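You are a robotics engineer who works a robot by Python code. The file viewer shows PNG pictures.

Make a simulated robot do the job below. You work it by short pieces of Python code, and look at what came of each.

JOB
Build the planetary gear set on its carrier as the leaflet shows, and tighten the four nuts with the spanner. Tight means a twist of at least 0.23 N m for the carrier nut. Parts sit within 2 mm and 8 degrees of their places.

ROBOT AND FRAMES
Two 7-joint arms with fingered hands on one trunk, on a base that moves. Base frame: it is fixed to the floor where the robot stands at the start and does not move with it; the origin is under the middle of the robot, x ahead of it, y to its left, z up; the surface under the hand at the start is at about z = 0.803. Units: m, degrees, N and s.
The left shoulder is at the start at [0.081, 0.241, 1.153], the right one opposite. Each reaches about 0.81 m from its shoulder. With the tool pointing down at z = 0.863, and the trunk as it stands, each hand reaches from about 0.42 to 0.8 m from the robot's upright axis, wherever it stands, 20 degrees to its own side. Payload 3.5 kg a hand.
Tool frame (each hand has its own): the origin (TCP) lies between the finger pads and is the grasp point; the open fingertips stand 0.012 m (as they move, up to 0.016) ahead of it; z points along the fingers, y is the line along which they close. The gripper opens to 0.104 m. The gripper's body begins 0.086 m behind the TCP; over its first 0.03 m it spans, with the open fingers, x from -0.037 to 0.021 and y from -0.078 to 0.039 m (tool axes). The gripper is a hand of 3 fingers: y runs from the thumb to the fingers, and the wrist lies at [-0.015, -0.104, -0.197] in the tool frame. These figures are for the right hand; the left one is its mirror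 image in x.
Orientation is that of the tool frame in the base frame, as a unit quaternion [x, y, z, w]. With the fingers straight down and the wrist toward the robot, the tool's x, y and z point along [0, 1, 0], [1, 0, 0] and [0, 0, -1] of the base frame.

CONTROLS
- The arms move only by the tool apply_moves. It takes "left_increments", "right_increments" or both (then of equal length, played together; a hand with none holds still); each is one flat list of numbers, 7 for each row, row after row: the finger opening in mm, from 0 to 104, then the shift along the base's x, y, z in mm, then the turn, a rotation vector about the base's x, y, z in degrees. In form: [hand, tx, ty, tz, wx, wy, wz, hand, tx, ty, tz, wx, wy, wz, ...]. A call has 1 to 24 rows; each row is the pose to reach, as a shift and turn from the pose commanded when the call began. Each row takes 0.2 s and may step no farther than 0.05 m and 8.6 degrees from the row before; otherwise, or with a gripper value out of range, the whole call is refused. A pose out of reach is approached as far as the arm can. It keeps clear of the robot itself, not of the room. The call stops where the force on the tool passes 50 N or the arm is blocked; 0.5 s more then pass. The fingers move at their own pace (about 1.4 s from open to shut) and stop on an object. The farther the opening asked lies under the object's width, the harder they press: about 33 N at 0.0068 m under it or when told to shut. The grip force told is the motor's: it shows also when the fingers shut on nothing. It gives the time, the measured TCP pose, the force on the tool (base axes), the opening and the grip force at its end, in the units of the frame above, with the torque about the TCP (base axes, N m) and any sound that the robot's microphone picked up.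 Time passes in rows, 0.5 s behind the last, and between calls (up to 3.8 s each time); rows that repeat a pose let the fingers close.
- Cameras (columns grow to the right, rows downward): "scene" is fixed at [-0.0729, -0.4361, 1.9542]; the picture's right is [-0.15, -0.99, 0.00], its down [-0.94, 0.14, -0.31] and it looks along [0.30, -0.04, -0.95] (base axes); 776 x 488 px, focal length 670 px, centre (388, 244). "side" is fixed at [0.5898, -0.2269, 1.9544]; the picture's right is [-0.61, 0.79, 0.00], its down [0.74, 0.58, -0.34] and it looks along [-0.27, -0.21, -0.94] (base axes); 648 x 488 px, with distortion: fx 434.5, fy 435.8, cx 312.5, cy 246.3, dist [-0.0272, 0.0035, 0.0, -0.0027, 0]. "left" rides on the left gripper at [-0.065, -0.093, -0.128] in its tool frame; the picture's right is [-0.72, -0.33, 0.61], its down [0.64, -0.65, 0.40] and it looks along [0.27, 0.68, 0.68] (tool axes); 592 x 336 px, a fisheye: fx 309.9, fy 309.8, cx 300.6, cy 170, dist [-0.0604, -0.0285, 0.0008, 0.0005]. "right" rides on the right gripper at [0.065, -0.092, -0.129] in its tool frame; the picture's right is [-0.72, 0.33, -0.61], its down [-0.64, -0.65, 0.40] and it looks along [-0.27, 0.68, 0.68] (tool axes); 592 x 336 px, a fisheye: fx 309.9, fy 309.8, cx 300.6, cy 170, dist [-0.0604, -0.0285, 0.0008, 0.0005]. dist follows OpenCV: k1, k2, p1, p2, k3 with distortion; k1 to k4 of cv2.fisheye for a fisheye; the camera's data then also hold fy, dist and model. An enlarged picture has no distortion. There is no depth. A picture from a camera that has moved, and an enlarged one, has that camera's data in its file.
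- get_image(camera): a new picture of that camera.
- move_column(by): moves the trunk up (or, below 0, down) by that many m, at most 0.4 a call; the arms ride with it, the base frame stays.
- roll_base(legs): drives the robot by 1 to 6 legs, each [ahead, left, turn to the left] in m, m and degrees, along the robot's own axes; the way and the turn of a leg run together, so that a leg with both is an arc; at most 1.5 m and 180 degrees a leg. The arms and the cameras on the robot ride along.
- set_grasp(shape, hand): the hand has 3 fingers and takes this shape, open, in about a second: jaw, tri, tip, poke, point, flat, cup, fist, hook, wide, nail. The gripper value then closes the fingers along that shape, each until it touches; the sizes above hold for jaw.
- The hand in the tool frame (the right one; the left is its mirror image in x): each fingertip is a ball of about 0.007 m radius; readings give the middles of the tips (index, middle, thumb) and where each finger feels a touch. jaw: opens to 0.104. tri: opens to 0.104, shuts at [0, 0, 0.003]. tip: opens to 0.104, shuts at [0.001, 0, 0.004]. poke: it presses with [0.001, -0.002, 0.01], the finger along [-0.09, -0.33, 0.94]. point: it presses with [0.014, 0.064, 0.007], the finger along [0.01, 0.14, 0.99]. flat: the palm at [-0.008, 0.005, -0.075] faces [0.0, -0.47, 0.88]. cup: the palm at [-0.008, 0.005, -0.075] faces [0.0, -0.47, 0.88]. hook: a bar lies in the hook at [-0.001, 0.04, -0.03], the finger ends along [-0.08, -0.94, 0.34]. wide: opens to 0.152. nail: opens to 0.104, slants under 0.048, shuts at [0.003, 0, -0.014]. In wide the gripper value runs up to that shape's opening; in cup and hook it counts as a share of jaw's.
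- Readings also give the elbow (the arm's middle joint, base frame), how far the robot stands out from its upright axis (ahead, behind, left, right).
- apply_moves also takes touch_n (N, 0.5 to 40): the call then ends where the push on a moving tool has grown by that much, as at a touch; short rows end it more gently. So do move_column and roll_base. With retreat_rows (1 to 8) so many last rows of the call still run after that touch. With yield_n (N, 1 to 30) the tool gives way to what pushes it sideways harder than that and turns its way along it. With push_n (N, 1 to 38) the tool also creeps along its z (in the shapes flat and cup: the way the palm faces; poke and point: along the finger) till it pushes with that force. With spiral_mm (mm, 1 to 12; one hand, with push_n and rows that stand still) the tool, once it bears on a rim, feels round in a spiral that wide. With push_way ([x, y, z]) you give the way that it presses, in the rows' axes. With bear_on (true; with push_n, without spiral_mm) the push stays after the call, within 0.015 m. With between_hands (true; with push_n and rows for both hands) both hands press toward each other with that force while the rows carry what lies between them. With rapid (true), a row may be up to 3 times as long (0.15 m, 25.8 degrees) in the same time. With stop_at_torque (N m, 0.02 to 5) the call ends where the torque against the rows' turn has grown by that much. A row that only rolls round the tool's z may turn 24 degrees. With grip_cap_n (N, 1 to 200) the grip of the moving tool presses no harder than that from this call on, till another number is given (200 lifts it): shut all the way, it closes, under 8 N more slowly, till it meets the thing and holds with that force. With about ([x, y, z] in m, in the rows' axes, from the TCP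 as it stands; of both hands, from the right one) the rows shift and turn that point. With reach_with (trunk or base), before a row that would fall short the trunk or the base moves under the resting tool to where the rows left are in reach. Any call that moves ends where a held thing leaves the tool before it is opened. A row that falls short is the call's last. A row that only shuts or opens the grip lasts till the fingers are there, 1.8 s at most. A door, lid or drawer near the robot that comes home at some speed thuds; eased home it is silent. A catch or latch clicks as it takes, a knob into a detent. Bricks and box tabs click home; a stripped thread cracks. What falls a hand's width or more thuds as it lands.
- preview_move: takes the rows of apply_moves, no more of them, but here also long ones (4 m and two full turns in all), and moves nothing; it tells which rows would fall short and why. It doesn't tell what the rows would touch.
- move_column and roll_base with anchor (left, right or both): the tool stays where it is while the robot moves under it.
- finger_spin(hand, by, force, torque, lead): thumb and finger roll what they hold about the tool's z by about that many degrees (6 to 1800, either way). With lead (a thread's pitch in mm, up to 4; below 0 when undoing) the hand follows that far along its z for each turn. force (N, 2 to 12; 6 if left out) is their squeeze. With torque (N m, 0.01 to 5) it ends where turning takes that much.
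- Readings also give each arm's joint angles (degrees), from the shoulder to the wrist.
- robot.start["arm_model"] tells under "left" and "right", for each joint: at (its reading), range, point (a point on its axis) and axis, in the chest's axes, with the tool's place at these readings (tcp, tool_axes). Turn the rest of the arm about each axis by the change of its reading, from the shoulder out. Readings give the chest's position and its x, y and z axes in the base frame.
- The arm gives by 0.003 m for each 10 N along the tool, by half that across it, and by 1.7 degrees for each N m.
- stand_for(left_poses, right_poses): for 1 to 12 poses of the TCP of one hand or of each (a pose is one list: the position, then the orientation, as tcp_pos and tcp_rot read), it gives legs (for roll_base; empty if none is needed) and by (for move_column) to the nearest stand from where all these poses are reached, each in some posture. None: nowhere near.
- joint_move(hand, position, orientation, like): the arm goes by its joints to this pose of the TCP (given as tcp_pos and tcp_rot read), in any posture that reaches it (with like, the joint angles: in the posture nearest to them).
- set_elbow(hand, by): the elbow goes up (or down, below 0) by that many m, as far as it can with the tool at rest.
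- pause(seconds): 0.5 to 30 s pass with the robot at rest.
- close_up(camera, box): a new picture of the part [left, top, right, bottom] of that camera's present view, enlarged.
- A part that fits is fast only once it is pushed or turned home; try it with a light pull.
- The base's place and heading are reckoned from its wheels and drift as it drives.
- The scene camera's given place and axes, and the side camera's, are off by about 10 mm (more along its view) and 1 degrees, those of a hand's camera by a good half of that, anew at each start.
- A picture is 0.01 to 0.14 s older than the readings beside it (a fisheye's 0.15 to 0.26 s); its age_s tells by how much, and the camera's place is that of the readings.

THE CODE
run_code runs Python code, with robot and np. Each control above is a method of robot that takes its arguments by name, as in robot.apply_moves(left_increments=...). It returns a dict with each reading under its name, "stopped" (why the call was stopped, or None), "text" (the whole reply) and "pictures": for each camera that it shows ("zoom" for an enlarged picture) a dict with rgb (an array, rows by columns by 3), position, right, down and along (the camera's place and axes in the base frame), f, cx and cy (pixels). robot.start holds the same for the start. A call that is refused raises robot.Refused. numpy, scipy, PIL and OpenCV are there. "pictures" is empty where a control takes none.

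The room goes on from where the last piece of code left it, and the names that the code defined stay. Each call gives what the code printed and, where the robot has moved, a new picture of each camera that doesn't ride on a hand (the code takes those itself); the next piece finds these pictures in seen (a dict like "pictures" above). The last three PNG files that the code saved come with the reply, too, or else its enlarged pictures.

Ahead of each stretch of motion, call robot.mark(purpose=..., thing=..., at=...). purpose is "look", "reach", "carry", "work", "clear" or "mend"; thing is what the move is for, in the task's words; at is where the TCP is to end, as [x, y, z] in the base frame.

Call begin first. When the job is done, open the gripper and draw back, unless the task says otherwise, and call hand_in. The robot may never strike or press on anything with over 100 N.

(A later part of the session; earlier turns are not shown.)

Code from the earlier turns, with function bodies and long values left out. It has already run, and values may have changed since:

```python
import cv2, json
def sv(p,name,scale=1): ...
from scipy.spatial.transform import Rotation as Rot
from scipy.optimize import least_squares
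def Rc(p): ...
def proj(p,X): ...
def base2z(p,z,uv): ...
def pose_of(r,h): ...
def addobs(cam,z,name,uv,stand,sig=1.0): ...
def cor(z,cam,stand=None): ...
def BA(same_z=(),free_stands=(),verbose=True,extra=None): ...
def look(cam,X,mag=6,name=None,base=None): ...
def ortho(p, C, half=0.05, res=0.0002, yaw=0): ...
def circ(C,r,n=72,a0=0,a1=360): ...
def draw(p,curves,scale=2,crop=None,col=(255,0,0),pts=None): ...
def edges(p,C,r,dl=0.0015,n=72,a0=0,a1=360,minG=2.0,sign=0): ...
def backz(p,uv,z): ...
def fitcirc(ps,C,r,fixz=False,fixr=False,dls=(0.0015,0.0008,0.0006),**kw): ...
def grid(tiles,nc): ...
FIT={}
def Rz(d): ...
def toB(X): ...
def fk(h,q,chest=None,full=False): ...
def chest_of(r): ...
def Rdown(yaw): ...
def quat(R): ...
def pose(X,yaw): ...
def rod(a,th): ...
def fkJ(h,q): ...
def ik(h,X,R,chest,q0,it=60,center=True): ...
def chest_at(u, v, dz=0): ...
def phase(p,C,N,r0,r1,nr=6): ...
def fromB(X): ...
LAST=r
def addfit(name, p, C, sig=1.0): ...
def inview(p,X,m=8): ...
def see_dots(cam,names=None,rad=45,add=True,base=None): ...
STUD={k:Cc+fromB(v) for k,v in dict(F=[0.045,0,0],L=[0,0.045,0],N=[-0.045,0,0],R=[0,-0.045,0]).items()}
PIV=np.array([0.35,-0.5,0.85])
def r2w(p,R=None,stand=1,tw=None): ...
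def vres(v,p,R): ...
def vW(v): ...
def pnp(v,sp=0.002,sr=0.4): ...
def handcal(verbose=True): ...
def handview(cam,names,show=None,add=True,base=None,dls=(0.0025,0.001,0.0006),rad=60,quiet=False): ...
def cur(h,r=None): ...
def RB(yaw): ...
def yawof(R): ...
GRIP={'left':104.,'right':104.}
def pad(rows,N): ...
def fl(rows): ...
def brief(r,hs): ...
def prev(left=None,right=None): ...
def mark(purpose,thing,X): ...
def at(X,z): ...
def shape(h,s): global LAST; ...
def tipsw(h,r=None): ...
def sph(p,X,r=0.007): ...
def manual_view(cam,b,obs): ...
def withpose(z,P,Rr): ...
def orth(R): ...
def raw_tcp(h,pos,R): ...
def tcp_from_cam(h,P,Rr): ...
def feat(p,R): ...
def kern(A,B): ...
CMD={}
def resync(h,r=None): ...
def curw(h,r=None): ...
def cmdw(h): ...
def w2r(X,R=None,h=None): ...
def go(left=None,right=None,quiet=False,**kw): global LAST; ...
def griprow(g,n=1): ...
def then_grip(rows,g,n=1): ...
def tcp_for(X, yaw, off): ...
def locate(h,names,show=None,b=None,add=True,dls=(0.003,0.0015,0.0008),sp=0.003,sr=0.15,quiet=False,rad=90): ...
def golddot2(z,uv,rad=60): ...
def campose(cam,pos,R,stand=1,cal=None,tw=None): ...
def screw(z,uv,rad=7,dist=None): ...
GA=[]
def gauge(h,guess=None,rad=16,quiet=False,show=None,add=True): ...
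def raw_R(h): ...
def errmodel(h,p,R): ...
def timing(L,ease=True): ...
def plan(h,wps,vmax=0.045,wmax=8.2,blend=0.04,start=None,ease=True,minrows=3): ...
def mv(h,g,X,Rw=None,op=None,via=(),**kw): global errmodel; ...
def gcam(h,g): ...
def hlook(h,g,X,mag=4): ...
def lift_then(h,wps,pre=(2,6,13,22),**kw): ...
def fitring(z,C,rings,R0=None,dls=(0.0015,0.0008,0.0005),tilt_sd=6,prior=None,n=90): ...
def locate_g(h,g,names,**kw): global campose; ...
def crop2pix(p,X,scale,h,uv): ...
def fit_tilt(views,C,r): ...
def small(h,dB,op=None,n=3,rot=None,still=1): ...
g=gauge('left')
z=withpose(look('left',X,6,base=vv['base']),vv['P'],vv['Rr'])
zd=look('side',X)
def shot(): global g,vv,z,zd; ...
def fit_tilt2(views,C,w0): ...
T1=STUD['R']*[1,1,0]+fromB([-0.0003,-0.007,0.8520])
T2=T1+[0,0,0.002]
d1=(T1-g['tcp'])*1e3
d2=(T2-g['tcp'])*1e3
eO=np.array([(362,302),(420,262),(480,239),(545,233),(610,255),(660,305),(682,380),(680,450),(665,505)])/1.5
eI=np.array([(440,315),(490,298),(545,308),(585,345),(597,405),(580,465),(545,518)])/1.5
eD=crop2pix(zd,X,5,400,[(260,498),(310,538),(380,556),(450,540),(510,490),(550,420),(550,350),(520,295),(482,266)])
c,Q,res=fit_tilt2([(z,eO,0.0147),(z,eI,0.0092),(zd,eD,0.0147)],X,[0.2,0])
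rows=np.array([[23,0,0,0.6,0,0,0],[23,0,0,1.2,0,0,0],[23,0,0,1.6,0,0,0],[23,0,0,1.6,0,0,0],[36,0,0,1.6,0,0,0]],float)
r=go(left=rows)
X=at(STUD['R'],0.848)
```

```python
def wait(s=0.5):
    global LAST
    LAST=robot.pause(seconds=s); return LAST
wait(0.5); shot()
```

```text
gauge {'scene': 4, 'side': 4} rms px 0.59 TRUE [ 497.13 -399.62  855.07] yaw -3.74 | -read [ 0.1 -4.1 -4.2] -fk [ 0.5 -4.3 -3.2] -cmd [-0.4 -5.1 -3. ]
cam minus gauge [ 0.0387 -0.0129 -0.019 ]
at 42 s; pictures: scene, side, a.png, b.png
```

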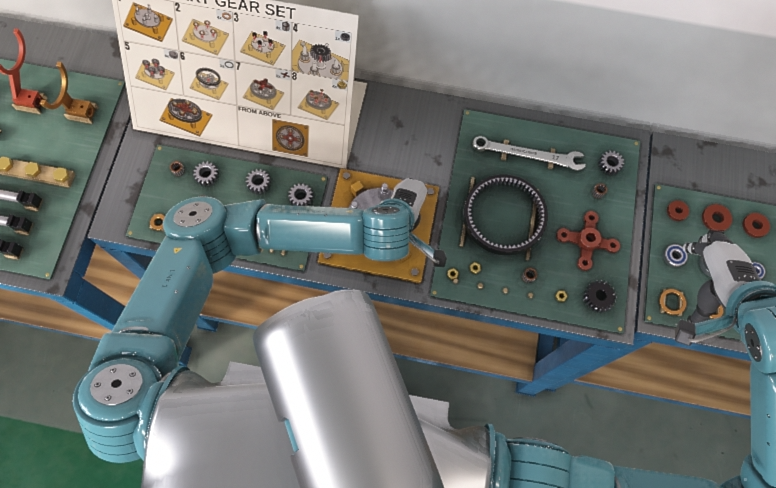

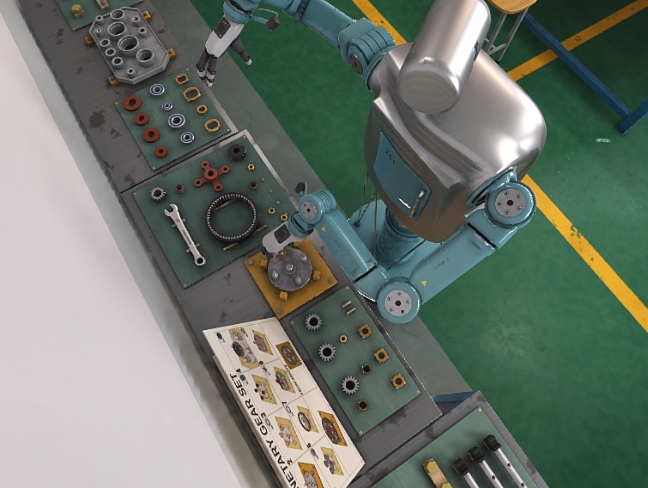

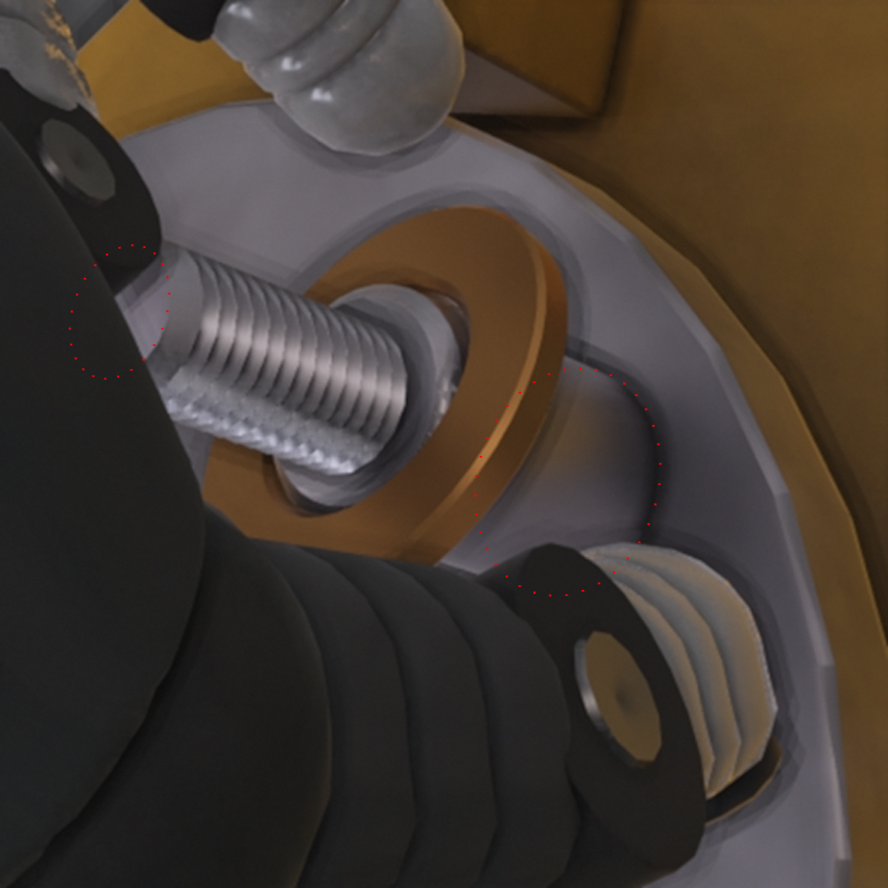

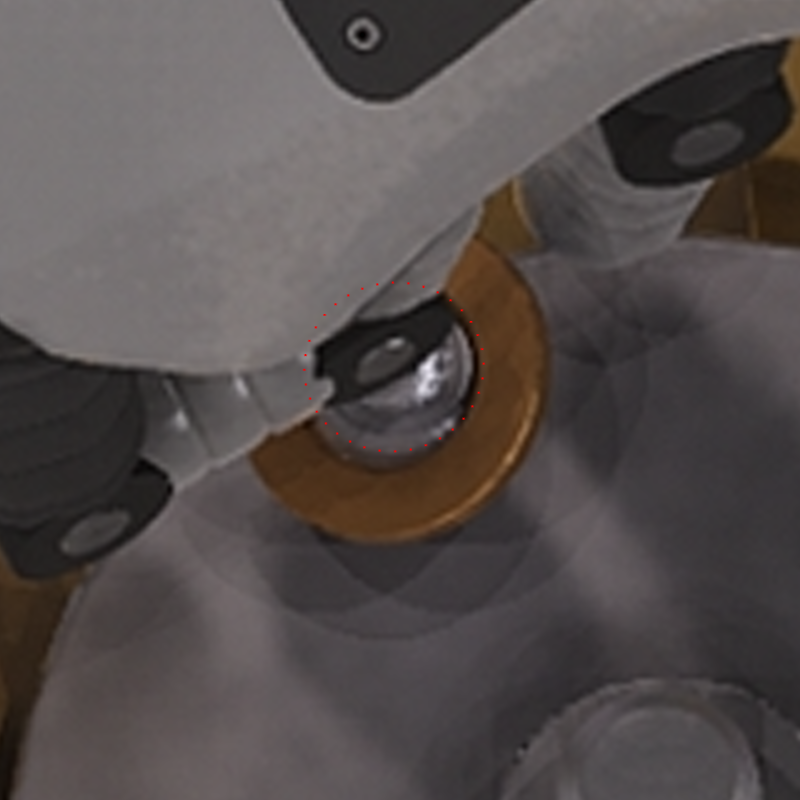

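```python
eO=np.array([(308,292),(360,246),(420,214),(470,206),(515,223),(535,270),(532,335),(505,410),(460,485),(412,540),(203,495),(212,440)])/1.5
eI=np.array([(340,297),(390,278),(440,284),(468,315),(467,370),(435,435),(385,490),(320,517),(282,500),(272,460)])/1.5
eD=crop2pix(zd,X,5,400,[(250,455),(295,510),(370,541),(440,528),(500,475),(538,405),(542,335),(515,270),(478,238)])
c,Q,res=fit_tilt2([(z,eO,0.0147),(z,eI,0.0092),(zd,eD,0.0147)],at(STUD['R'],0.855),[0.0,0.2]); print(toB(c-at(STUD['R'],0))*1e3,toB(Q[:,2]),np.degrees(np.arccos(Q[2,2])),res)
```

```text
[  0.7362   0.0034 855.5193] [ 0.3364 -0.0465  0.9406] 19.853553904955454 [-0.23 -0.22 -0.16 -0.03  0.17  0.12  0.05 -0.09 -0.09 -0.03  0.08  0.23  0.83  0.15 -0.2   0.01  0.17  0.05 -0.05 -0.28 -0.38 -0.45 -0.06 -0.1   0.27  0.33
 -0.14  0.13  0.26  0.26  0.02]
at 42 s; pictures: none, as the robot has not moved
```

```python
B0=STUD['R']*[1,1,0]
E=B0+fromB([0.0128,-0.0009,0.8662])
mark('mend','washer',E)
rows=mv('left',g,E+[0,0,0.0085],None,36,via=[(B0+fromB([0.0,-0.003,0.877]),None,36,0.006),(E+[0,0,0.011],None,36,0.004)],vmax=0.015)
go(left=rows,quiet=True)
r=go(left=small('left',[0,0,-8.5],n=5),touch_n=4); print(r['left_fingertips'])
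shot()
```

```text
read-cmd [-0.4 -2.5  1.1]
left t=44.8 B=[ 510.1 -395.4  867.4] yaw=-3.9 tilt=[-0.2 -0.1] F=[-0.3 -0.4 -0.6] T=[ 0.   -0.01  0.02] open=35.8 gf=0.1 q=[72.8, 9.1, -76.8, 100.1, 28.1, -93.8, 75.1]
  > left joints allow a turn about the tool's z of: [140.0, -90.0]
[[-0.0001, 0.0251, 0.0048], [0.009, -0.0037, -0.0471], [0.0, -0.026, 0.0024]]
 gauge {'scene': 4, 'side': 4} rms px 0.6 TRUE [ 510.46 -394.33  866.98] yaw -3.81 | -read [ 0.1 -3.8 -3.5] -fk [ 0.8 -4.1 -3.1] -cmd [-0.3 -6.3 -2.5]
cam minus gauge [0.0797 0.2524 0.456 ]
at 45 s; pictures: scene, side, a.png, b.png
```

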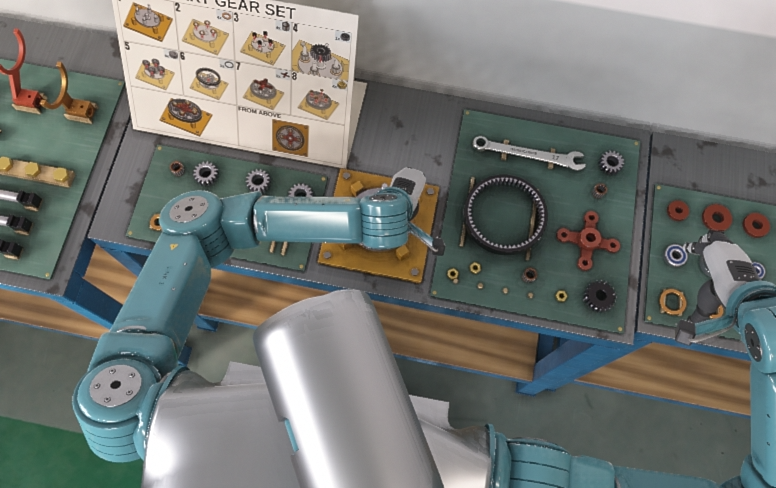

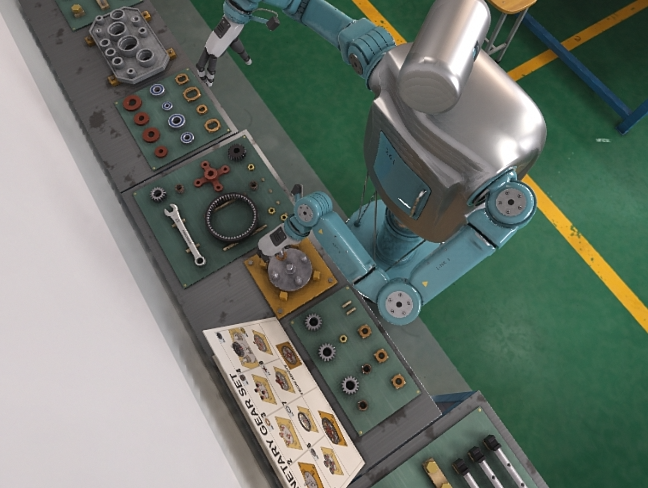

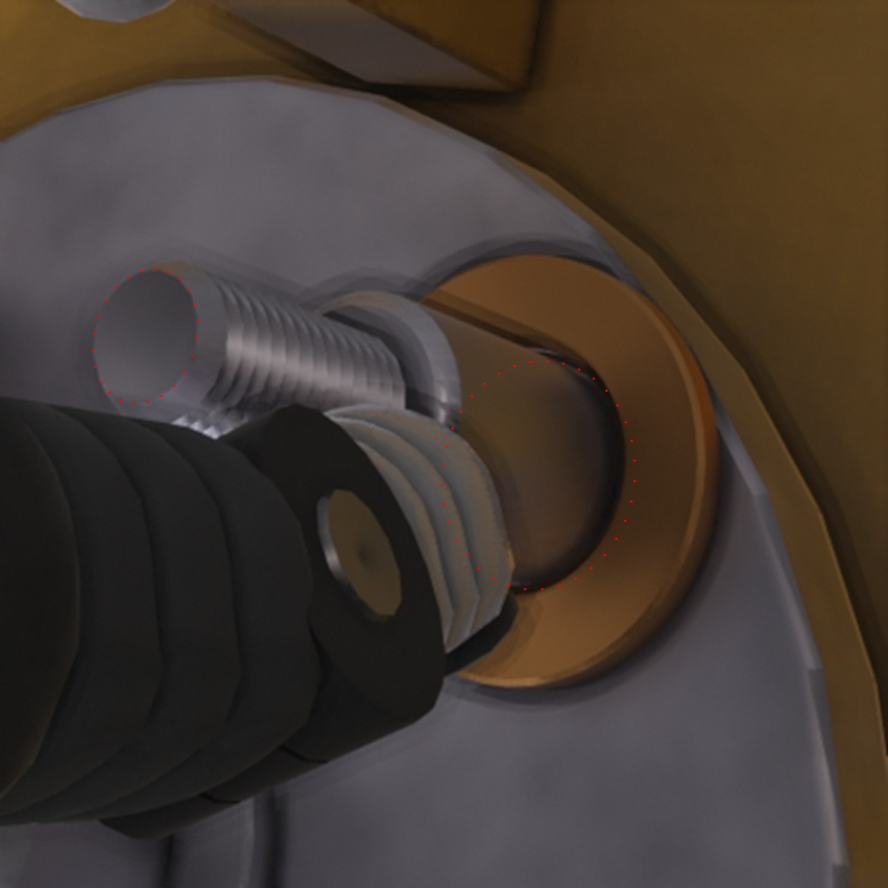

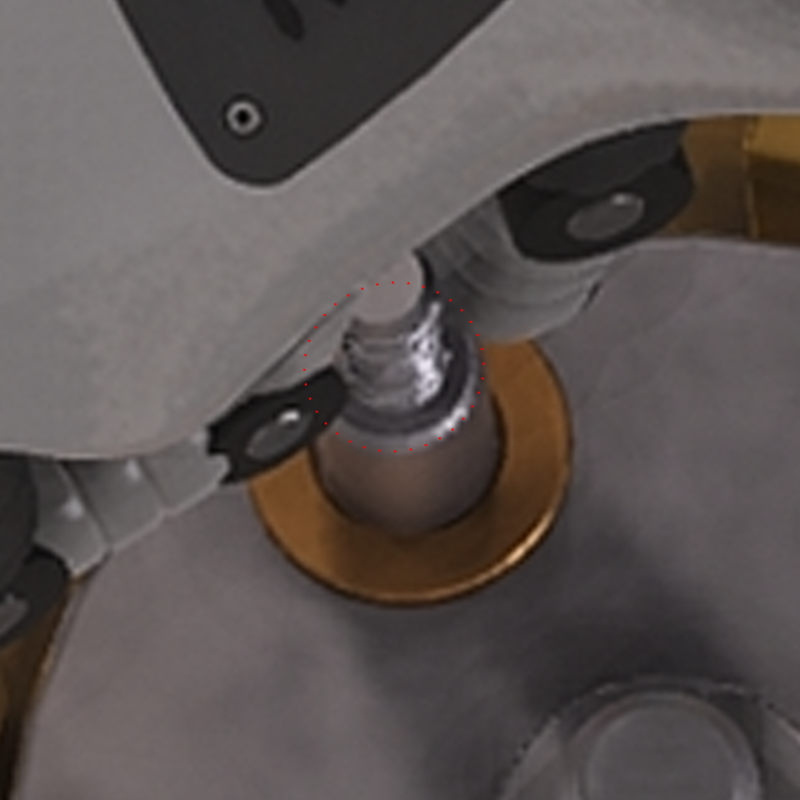

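```python
def kern(A,B):
    dp=A[:,None,:3]-B[None,:,:3]; dy=A[:,None,3:]-B[None,:,3:]
    return 0.005**2+0.005**2*((A[:,:3]-PIV)@(B[:,:3]-PIV).T)+0.0007**2*(A[:,3:]@B[:,3:].T)+0.0005**2*np.exp(-0.5*((dp**2).sum(-1)/0.2**2+(dy**2).sum(-1)/1.0**2))
def errmodel(h,p,R):
    gs=[g_ for g_ in GA if g_['h']==h]
    if not gs: return errmodel('left',p,R)*0.8 if h=='right' else np.zeros(3)
    A=np.array([feat(g_['cmd'],g_['Rt']) for g_ in gs]); Y=np.array([g_['tcp']-(g_['read']+g_['fk'])/2 for g_ in gs])
    return (kern(feat(p,R)[None],A)@np.linalg.solve(kern(A,A)+0.0007**2*np.eye(len(A)),Y))[0]
CMD['left']=(CMD['left'][0],RB(-3.9))
PINCH=np.array([-0.0005,0.0,0.0])
def grasp_tcp(X,yaw,zt,off=PINCH): return at(tcp_for(X,yaw,off),zt)
G=grasp_tcp(FIT['w3'],-3.9,0.8162)
mark('clear','washer',at(g['tcp'],0.905))
mark('reach','washer',G)
rows=mv('left',g,G+[0,0,0.016],-3.9,40,via=[(at(g['tcp'],0.915),None,38,0.02),(at(G,0.915),None,40,0.05)])
r=go(left=rows)
g=gauge('left'); print('aim',toB(G)*1e3)
```

```text
read-cmd [-0.1  0.3  0. ]
left t=47.5 B=[418.5 -99.9 831.2] yaw=-3.7 tilt=[-0.2 -0.1] F=[0.6 0.  0.5] T=[-0.    0.01  0.02] open=39.1 gf=0.1 q=[51.2, 72.2, -66.7, 137.0, 29.5, -66.6, 67.3]
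  > left joints allow a turn about the tool's z of: [230.0, -100.0]
 gauge {'scene': 4, 'side': 4} rms px 0.23 TRUE [ 417.53 -100.22  832.03] yaw -3.88 | -read [-0.7 -5.2 -2.5] -fk [ 1.1 -4.7 -2.4] -cmd [-0.8 -5.  -2.5]
aim [ 417.8861 -102.3338  816.2   ]
at 48 s; pictures: scene, side, 365_zoom.png, 366_zoom.png
```

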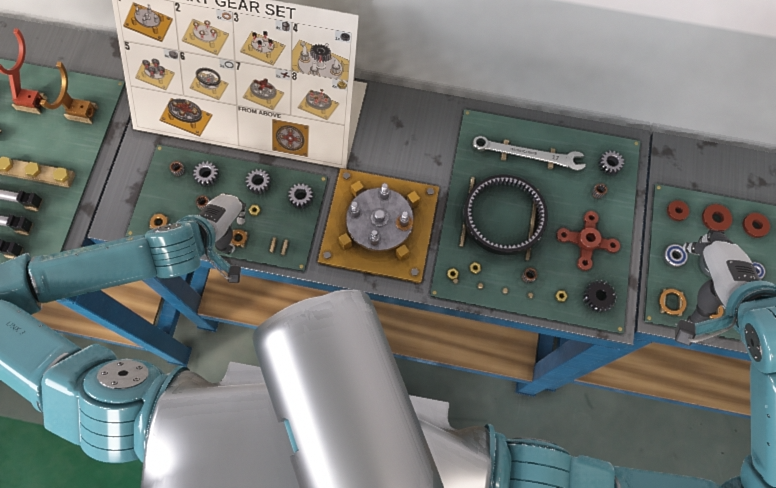

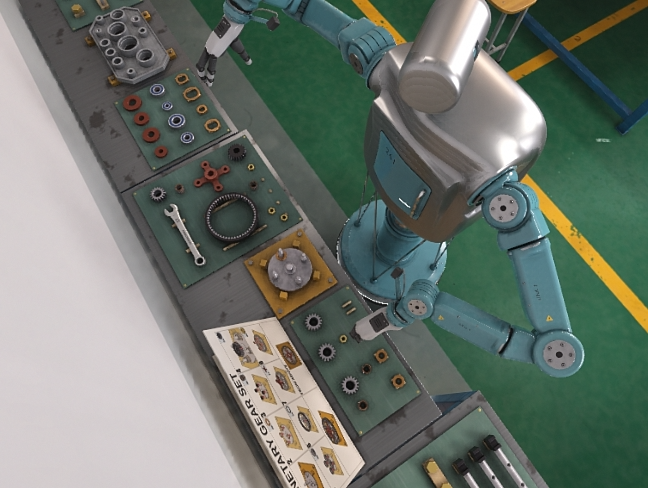

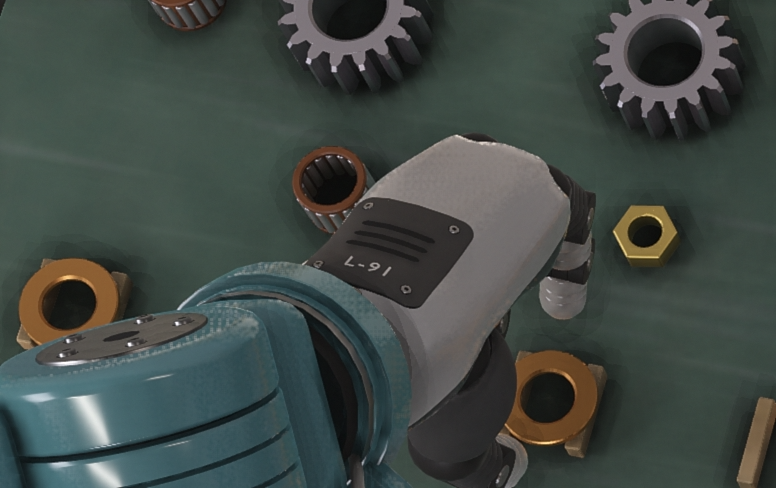

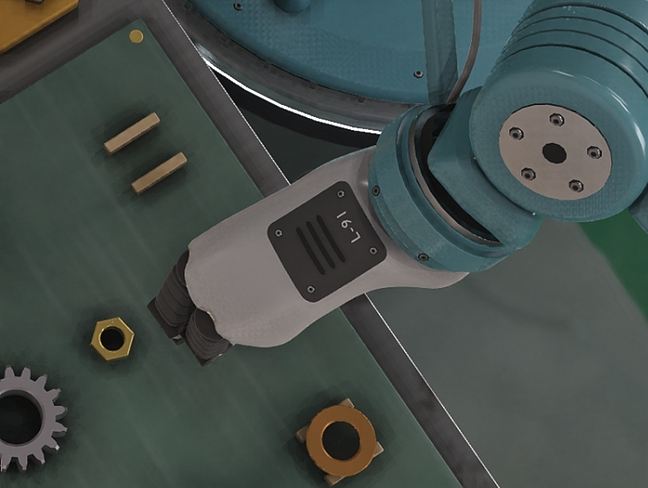

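```python
Ti=g['tcp']+g['Rt']@np.array([0,0.027,0.0038]); Tt=g['tcp']+g['Rt']@np.array([0,-0.0275,0.003])
zs=look('scene',Ti); sv(draw(zs,[sph(zs,Ti,0.0062),sph(zs,Tt,0.007)],6,(Ti,300)),'a.png')
z=hlook('left',g,Ti,6); sv(draw(z,[sph(z,Ti,0.0062)],2,(Ti,300)),'b.png')
```

```text
at 48 s; pictures: a.png, b.png
```

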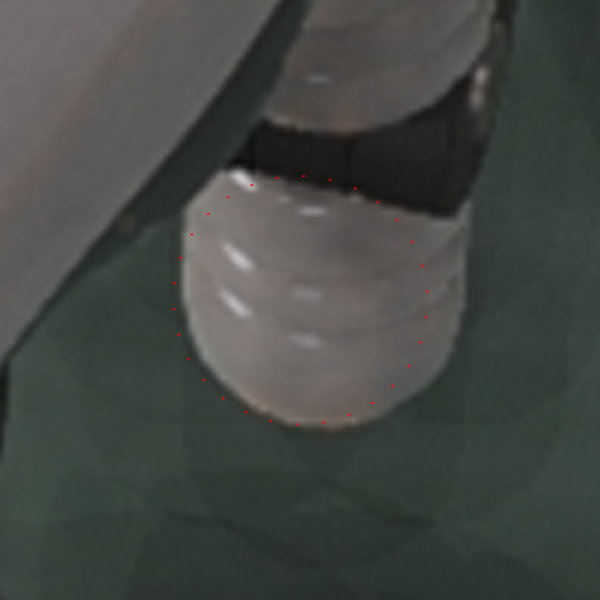

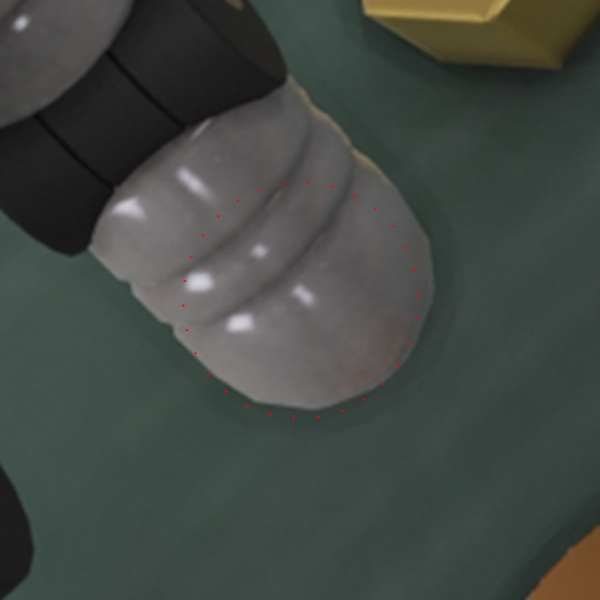

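```python
PINCH=np.array([-0.0011,0.0,0.0])
G=grasp_tcp(FIT['w3'],-3.9,0.8164)
rows=mv('left',g,G,None,38,via=[(G+[0,0,0.008],None,39,0.003)],vmax=0.01)
r=go(left=then_grip(rows,0),grip_cap_n=3.5); print(r['left_fingertips'])
g=gauge('left'); print('aim',toB(G)*1e3)
def labof(z):
    if 'lab' not in z: z['lab']=cv2.GaussianBlur(cv2.cvtColor(z['rgb'],cv2.COLOR_RGB2LAB).astype(np.float32),(0,0),0.7)
def fitrev(zs_,C,model,prior,dls=(0.0012,0.0006,0.0004),n=60,Q0=np.eye(3),show=None,scale=2,half=260):
    """model: (radius, dz, side) with side 'far','near','all'; x = centre + tilt; prior(x) gives residuals"""
    x=np.r_[C,0,0].astype(float)
    for z_ in zs_: labof(z_)
    def frame(x): return Rot.from_rotvec([x[3],x[4],0]).as_matrix()@Q0
    def local(z_,x):
        Q=frame(x); q=dict(z_); q['position']=Q.T@(np.array(z_['position'])-x[:3]); q['right'],q['down'],q['along']=(Q.T@Rc(z_)).T; return q
    def span(q,side):
        a=np.degrees(np.arctan2(q['position'][1],q['position'][0]))
        return (0,360,n*2) if side=='all' else ((a-75,a+75,n) if side=='near' else (a+105,a+255,n))
    for dl in dls:
        E=[]
        for z_ in zs_:
            q=local(z_,x)
            for m in model:
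                if len(m)>3 and z_['cam'] not in m[3]: continue
                a0,a1,k=span(q,m[2]); e=edges(q,[0,0,m[1]],m[0],dl,n=k,a0=a0,a1=a1,minG=3)
                if len(e): E.append((z_,m,e))
        def f(y):
            res=[(np.linalg.norm(backz(local(z_,y),e,m[1])[:,:2],axis=1)-m[0])/0.0001 for z_,m,e in E]
            return np.r_[np.concatenate(res),prior(y)]
        npr=len(prior(x))
        def loss(s):
            rho=np.array([1.44*np.log1p(s/1.44),1/(1+s/1.44),-1/1.44/(1+s/1.44)**2]); rho[0,-npr:]=s[-npr:]; rho[1,-npr:]=1; rho[2,-npr:]=0; return rho
        s=least_squares(f,x,x_scale=[1e-3]*3+[0.02]*2,loss=loss); x=s.x
    rr=f(x); Q=frame(x); k=0; q=[]
    for z_,m,e in E:
        r_=rr[k:k+len(e)]; k+=len(e); good=np.abs(r_)<2.5; q.append((z_['cam'][:2],m[0],m[2],int(good.sum()),len(e),round(float(np.median(r_[good]))*0.1,2) if good.any() else None))
    if show:
        tiles=[]
        for z_ in zs_:
            cv_=[]
            for m in model:
                if len(m)>3 and z_['cam'] not in m[3]: continue
                a0,a1,k=span(local(z_,x),m[2]); cv_.append(circ([0,0,m[1]],m[0],k//3,a0,a1)@Q.T+x[:3])
            sc=scale if z_['cam'] in('left','right') else scale*2
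            tiles.append(draw(z_,cv_,sc,(x[:3],half)))
        sv(np.hstack(tiles),show)
    return x[:3],Q,q
WM=[(0.01495,0.0011,'far'),(0.01495,-0.0011,'near'),(0.0083,0.0007,'near'),(0.0083,-0.0007,'far')]
z=hlook('left',g,FIT['w3'],5)
c,Q,q=fitrev([z],FIT['w3'],WM,lambda y:np.r_[(y[:2]-FIT['w3'][:2])/0.003,(y[2]-0.8134)/0.00003,y[3:]/0.001],show='a.png',half=400)
OFF=g['Rt'].T@(c-g['tcp']); print('off',OFF*1e3,'moved',toB(c-FIT['w3'])*1e3,q)
```

```text
read-cmd [-1.4 -0.9  0.1]
left t=49.8 B=[ 417.5 -103.2  816.1] yaw=-3.7 tilt=[-0.2 -0.1] F=[-0.9  0.   0. ] T=[ 0.04 -0.02 -0.04] open=22.7 gf=0.0 q=[49.4, 70.5, -67.6, 135.2, 26.5, -65.7, 68.0]
  > left joints allow a turn about the tool's z of: [230.0, -100.0]
[[0.0006, 0.0147, 0.0028], [0.008, -0.0038, -0.0533], [-0.0001, -0.0157, 0.0021]]
 gauge {'scene': 4, 'side': 4} rms px 0.24 TRUE [ 419.06 -103.    815.52] yaw -3.87 | -read [ 1.8 -4.7 -3.5] -fk [ 1.2 -4.1 -3.4] -cmd [ 0.4 -5.6 -3.4]
aim [ 417.8861 -102.3338  816.4   ]
off [-0.1615 -1.1946  2.1073] moved [ 0.0046 -0.249   0.1048] [('le', 0.01495, 'far', 44, 60, 0.04), ('le', 0.01495, 'near', 38, 60, 0.06), ('le', 0.0083, 'near', 41, 60, -0.05), ('le', 0.0083, 'far', 41, 60, 0.0)]
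at 50 s; pictures: scene, side, a.png
```

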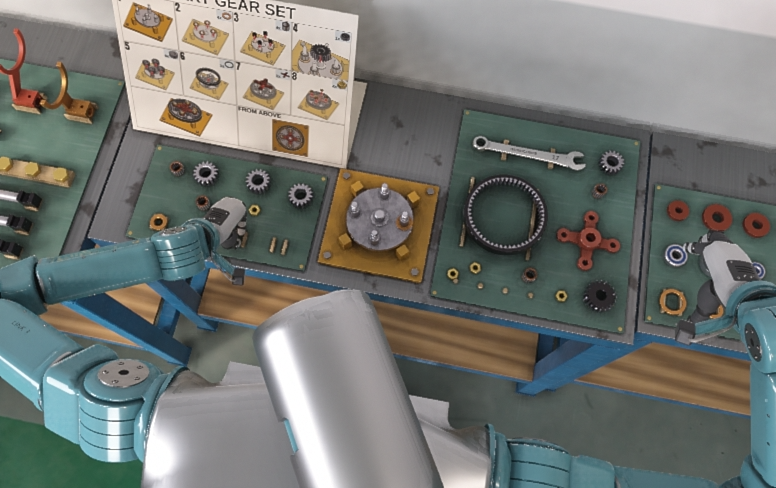

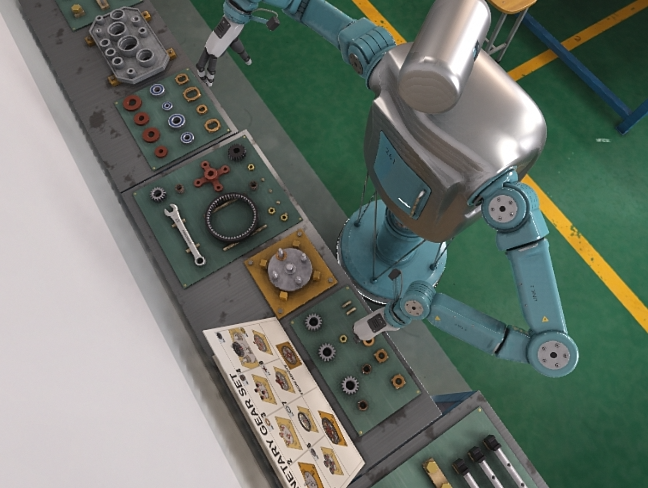

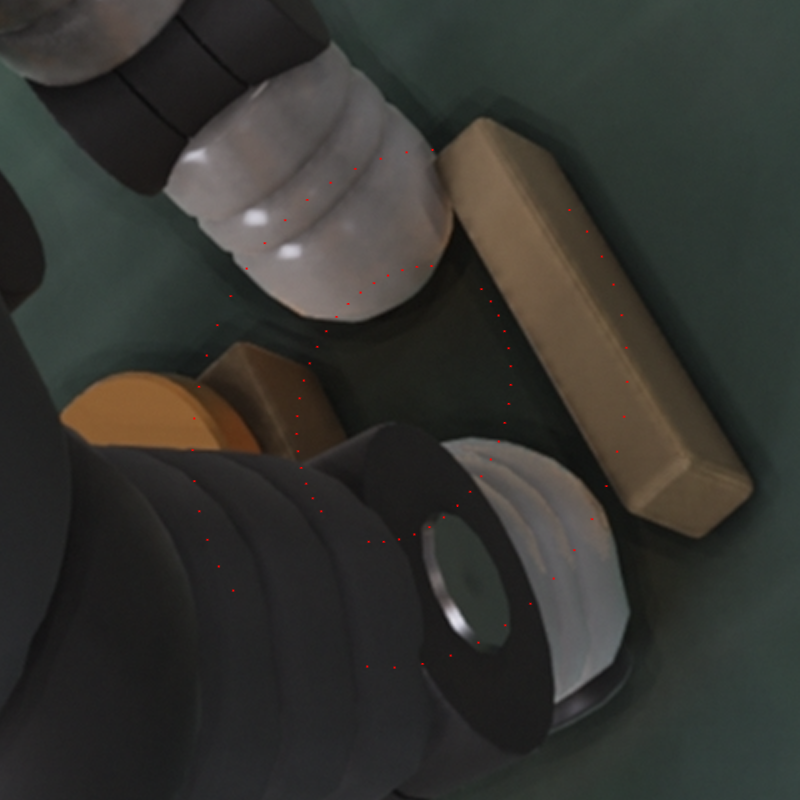

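```python
print(LAST['text'].split('\n')[-3:])
X=FIT['w3']+fromB([0,0.03,-0.005])
sv(look('scene',X),'a.png',1.5); sv(look('side',X),'b.png',1.5); sv(hlook('left',g,X,2.5),'c.png',1.5)
```

```text
['stands out: [0.462, 0.24, 0.583, 0.603]', 'chest position: [-0.0619, -0.363, 1.1564]', 'chest axes: [[0.9329, -0.3174, -0.1702], [0.3221, 0.9467, 0.0], [0.1612, -0.0548, 0.9854]]']
at 50 s; pictures: a.png, b.png, c.png
```

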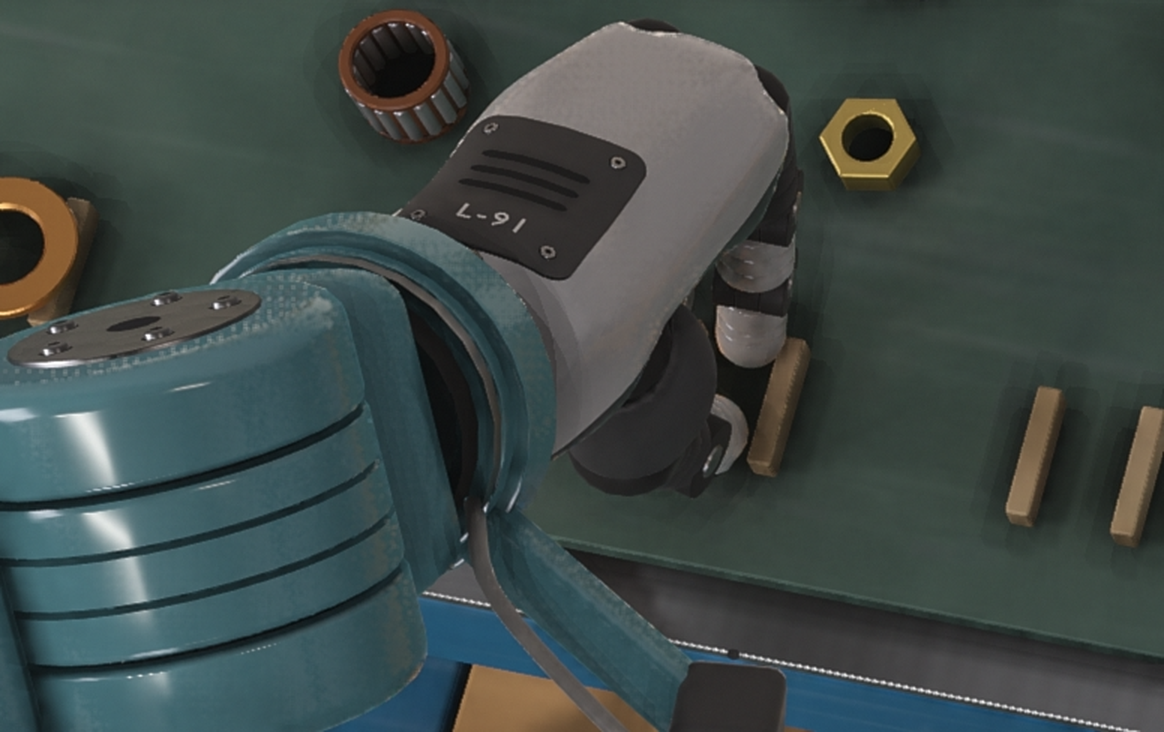

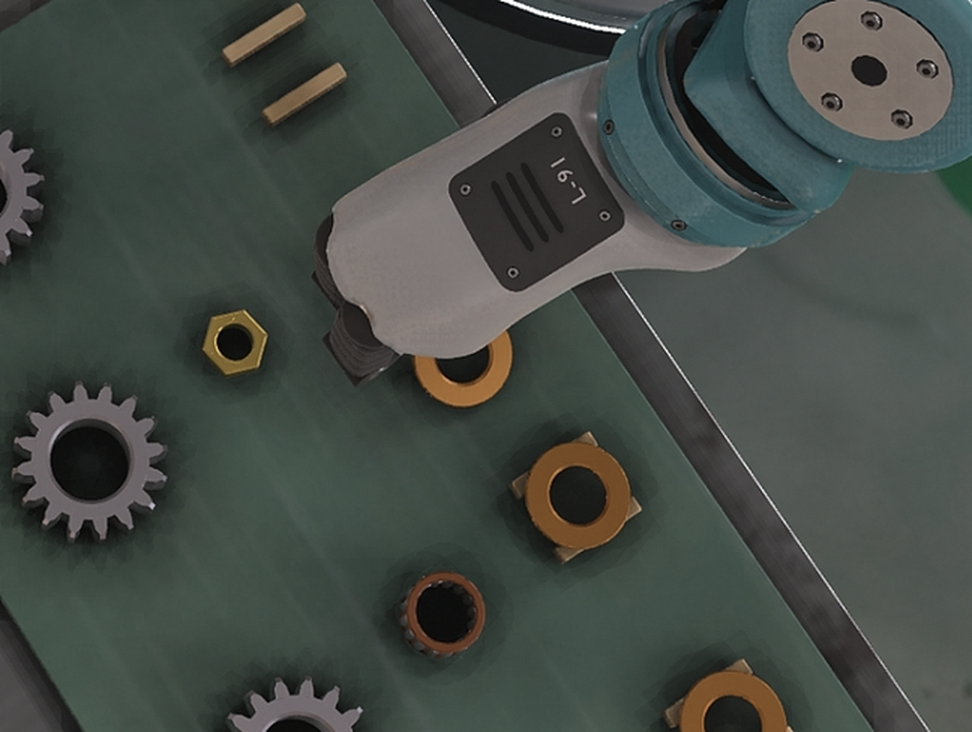

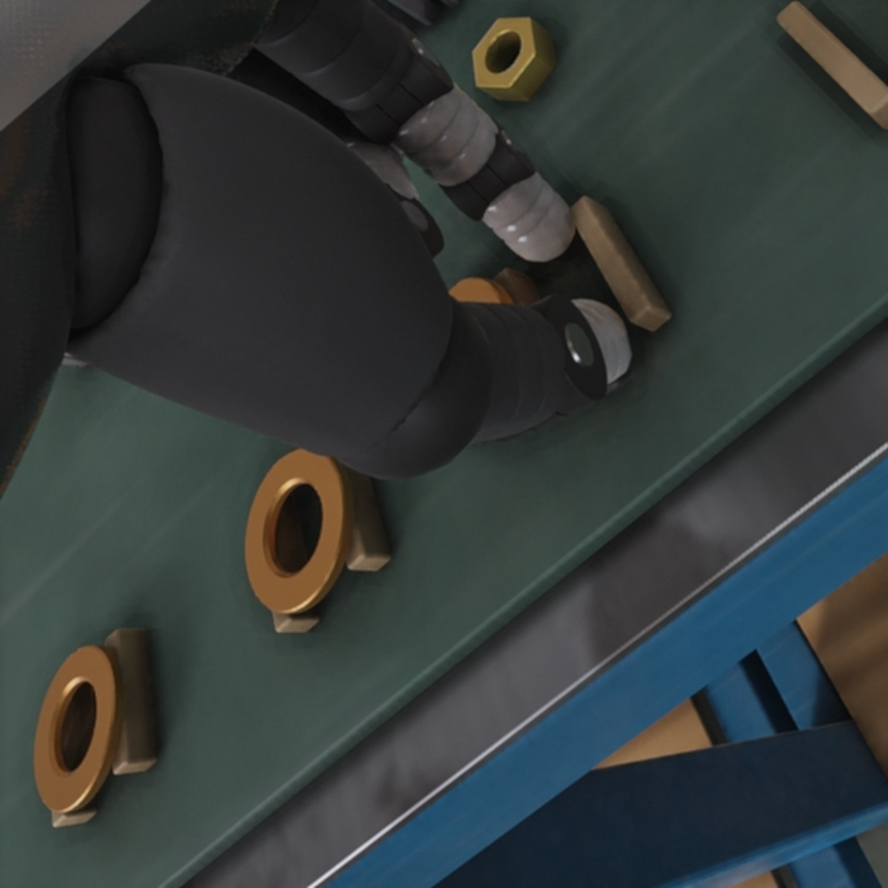

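```python
GRIP['left']=22
mark('mend','washer',at(g['tcp'],0.865))
rows=mv('left',g,at(g['tcp'],0.868)+fromB([0,0.02,0]),-12,40,via=[(at(g['tcp'],0.845),None,26,0.01)])
go(left=rows,quiet=True)
shape('left','jaw')
JAW={'left':np.array([0.0014,-0.0005,0.0]),'right':np.array([-0.0025,-0.0005,0.0])}
G=grasp_tcp(FIT['w1'],-90,0.817,JAW['left'])
mark('reach','washer',G)
rows=plan('left',[(at(G,0.862),-90,50,0.02),(G+[0,0,0.016],-90,40)]); rows[:,0]=np.maximum(40,104-12*np.arange(1,len(rows)+1))
r=go(left=rows); print(r['left_fingertips'])
g=gauge('left'); print('aim',toB(G)*1e3)
X=FIT['w3']+fromB([0,0.028,-0.005])
fs=look('scene',X); fd=look('side',X)
sv(np.hstack([draw(fs,[],4,(X,300)),draw(fd,[],6,(X,300))]),'a.png')
tp=g['tcp']+(np.array(r['left_fingertips'])+[-0.0011,0,0])@g['Rt'].T
z=hlook('left',g,g['tcp']-[0,0,0.01],3.5); sv(draw(z,[sph(z,t,0.0065) for t in tp]+[circ(at(FIT['w1'],0.8148),0.0148,36)],1.5),'b.png')
```

```text
left t=52.5 B=[417.3 -83.9 869.3] yaw=-11.9 tilt=[-0.2 -0.2] F=[ 0.  -0.3 -0.7] T=[ 0.03 -0.01 -0.01] open=97.1 gf=0.1 q=[55.1, 79.6, -63.1, 137.8, 42.8, -59.0, 54.1]
[[-0.0063, 0.0578, 0.0041], [0.0109, 0.0554, 0.0052], [0.0004, -0.059, 0.0022]]
  read-cmd [-1.1 -1.   2.4]
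left t=55.7 B=[415.3  45.3 835.4] yaw=-90.1 tilt=[-0.5 -0.1] F=[-0.7 -0.  -0.4] T=[-0.01  0.03 -0.04] open=38.5 gf=0.0 q=[59.9, 76.2, -63.2, 86.7, 120.2, -75.1, -91.6]
  > left joints allow a turn about the tool's z of: [110.0, -60.0]
[[-0.0064, 0.0269, 0.004], [0.0112, 0.028, 0.0033], [0.0003, -0.028, 0.0035]]
 gauge {'scene': 4, 'side': 4} rms px 0.25 TRUE [418.08  46.07 834.73] yaw -90.24 | -read [ 4.  -4.9 -3.9] -fk [ 2.9 -4.4 -4. ] -cmd [ 2.9 -5.9 -1.5]
aim [416.3959  46.348  817.    ]
at 56 s; pictures: scene, side, a.png, b.png
```

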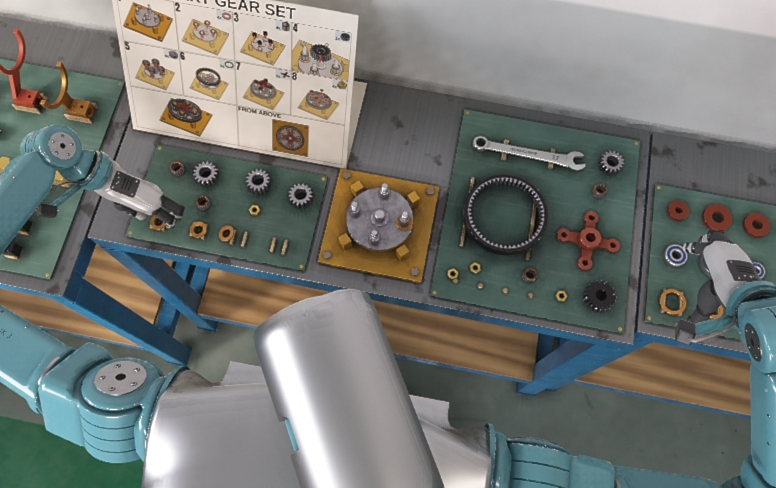

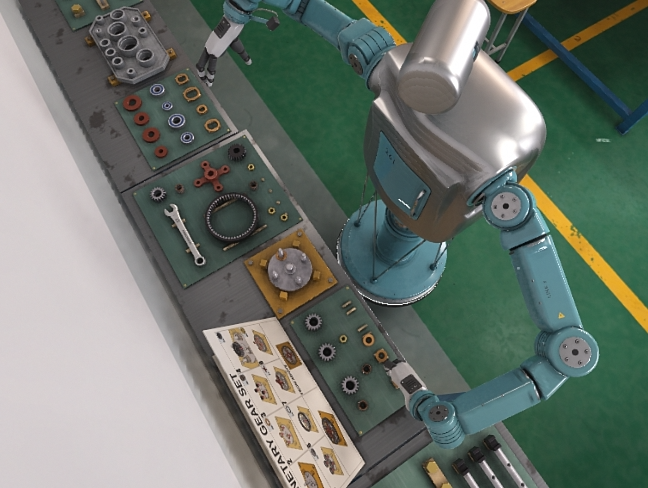

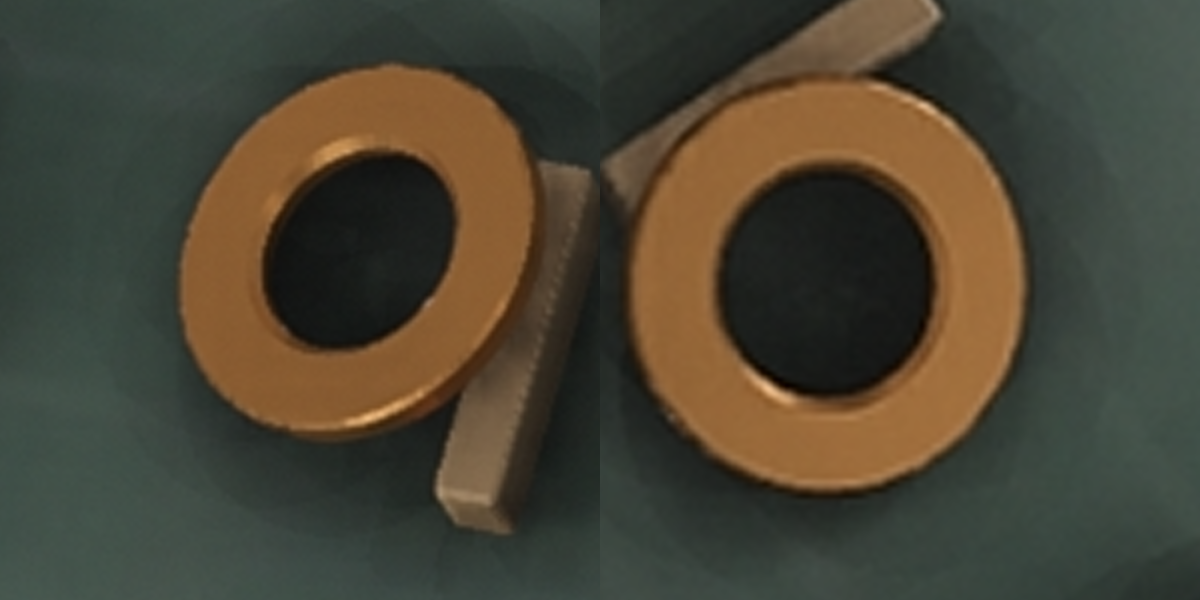

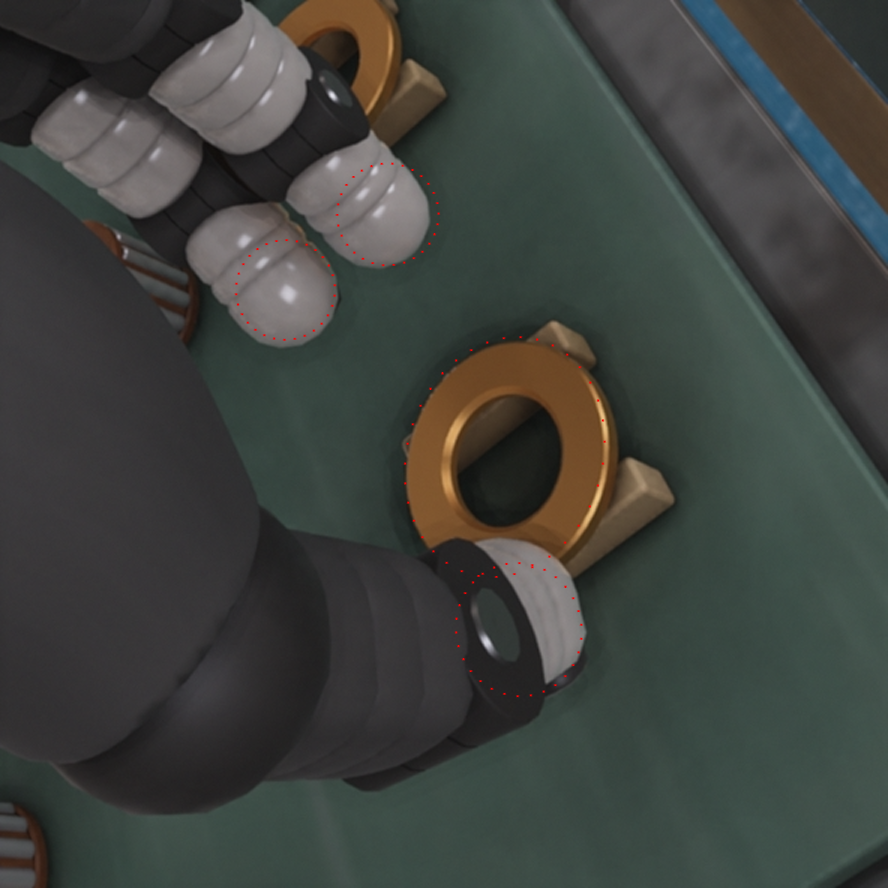

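```python
CMD['left']=(CMD['left'][0],RB(-90.1))
G=grasp_tcp(FIT['w1'],-90.1,0.8170,[0.0017,-0.0002,0])
rows=mv('left',g,G,None,37,via=[(G+[0,0,0.008],None,38,0.003)],vmax=0.01)
r=go(left=then_grip(rows,37))
g=gauge('left'); print('aim',toB(G)*1e3)
z=hlook('left',g,FIT['w1'],5)
c,Q,q=fitrev([z],FIT['w1'],WM,lambda y:np.r_[(y[:2]-FIT['w1'][:2])/0.003,(y[2]-0.8134)/0.00003,y[3:]/0.001],show='a.png',half=440)
OFF=g['Rt'].T@(c-g['tcp']); print('off',OFF*1e3,'moved',toB(c-FIT['w1'])*1e3,q)
```

```text
read-cmd [-0.8 -0.8  0.6]
left t=56.9 B=[415.1  46.7 815.4] yaw=-90.3 tilt=[-0.4  0.1] F=[-0.2 -0.9 -0.1] T=[ 0.   -0.03 -0.02] open=37.2 gf=0.0 q=[57.7, 75.5, -63.7, 85.7, 120.1, -73.1, -93.5]
  > left joints allow a turn about the tool's z of: [110.0, -50.0]
 gauge {'scene': 4, 'side': 4} rms px 0.28 TRUE [414.91  46.59 815.85] yaw -90.27 | -read [ 2.5 -5.1 -3.2] -fk [ 2.7 -4.3 -4. ] -cmd [ 1.6 -5.9 -2.6]
aim [416.0955  46.651  817.    ]
off [ 2.6967 -0.5277  2.4633] moved [-0.1847  0.2502 -0.1199] [('le', 0.01495, 'far', 58, 60, 0.01), ('le', 0.01495, 'near', 53, 60, -0.03), ('le', 0.0083, 'near', 60, 60, -0.02), ('le', 0.0083, 'far', 54, 60, -0.03)]
at 57 s; pictures: scene, side, a.png
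```

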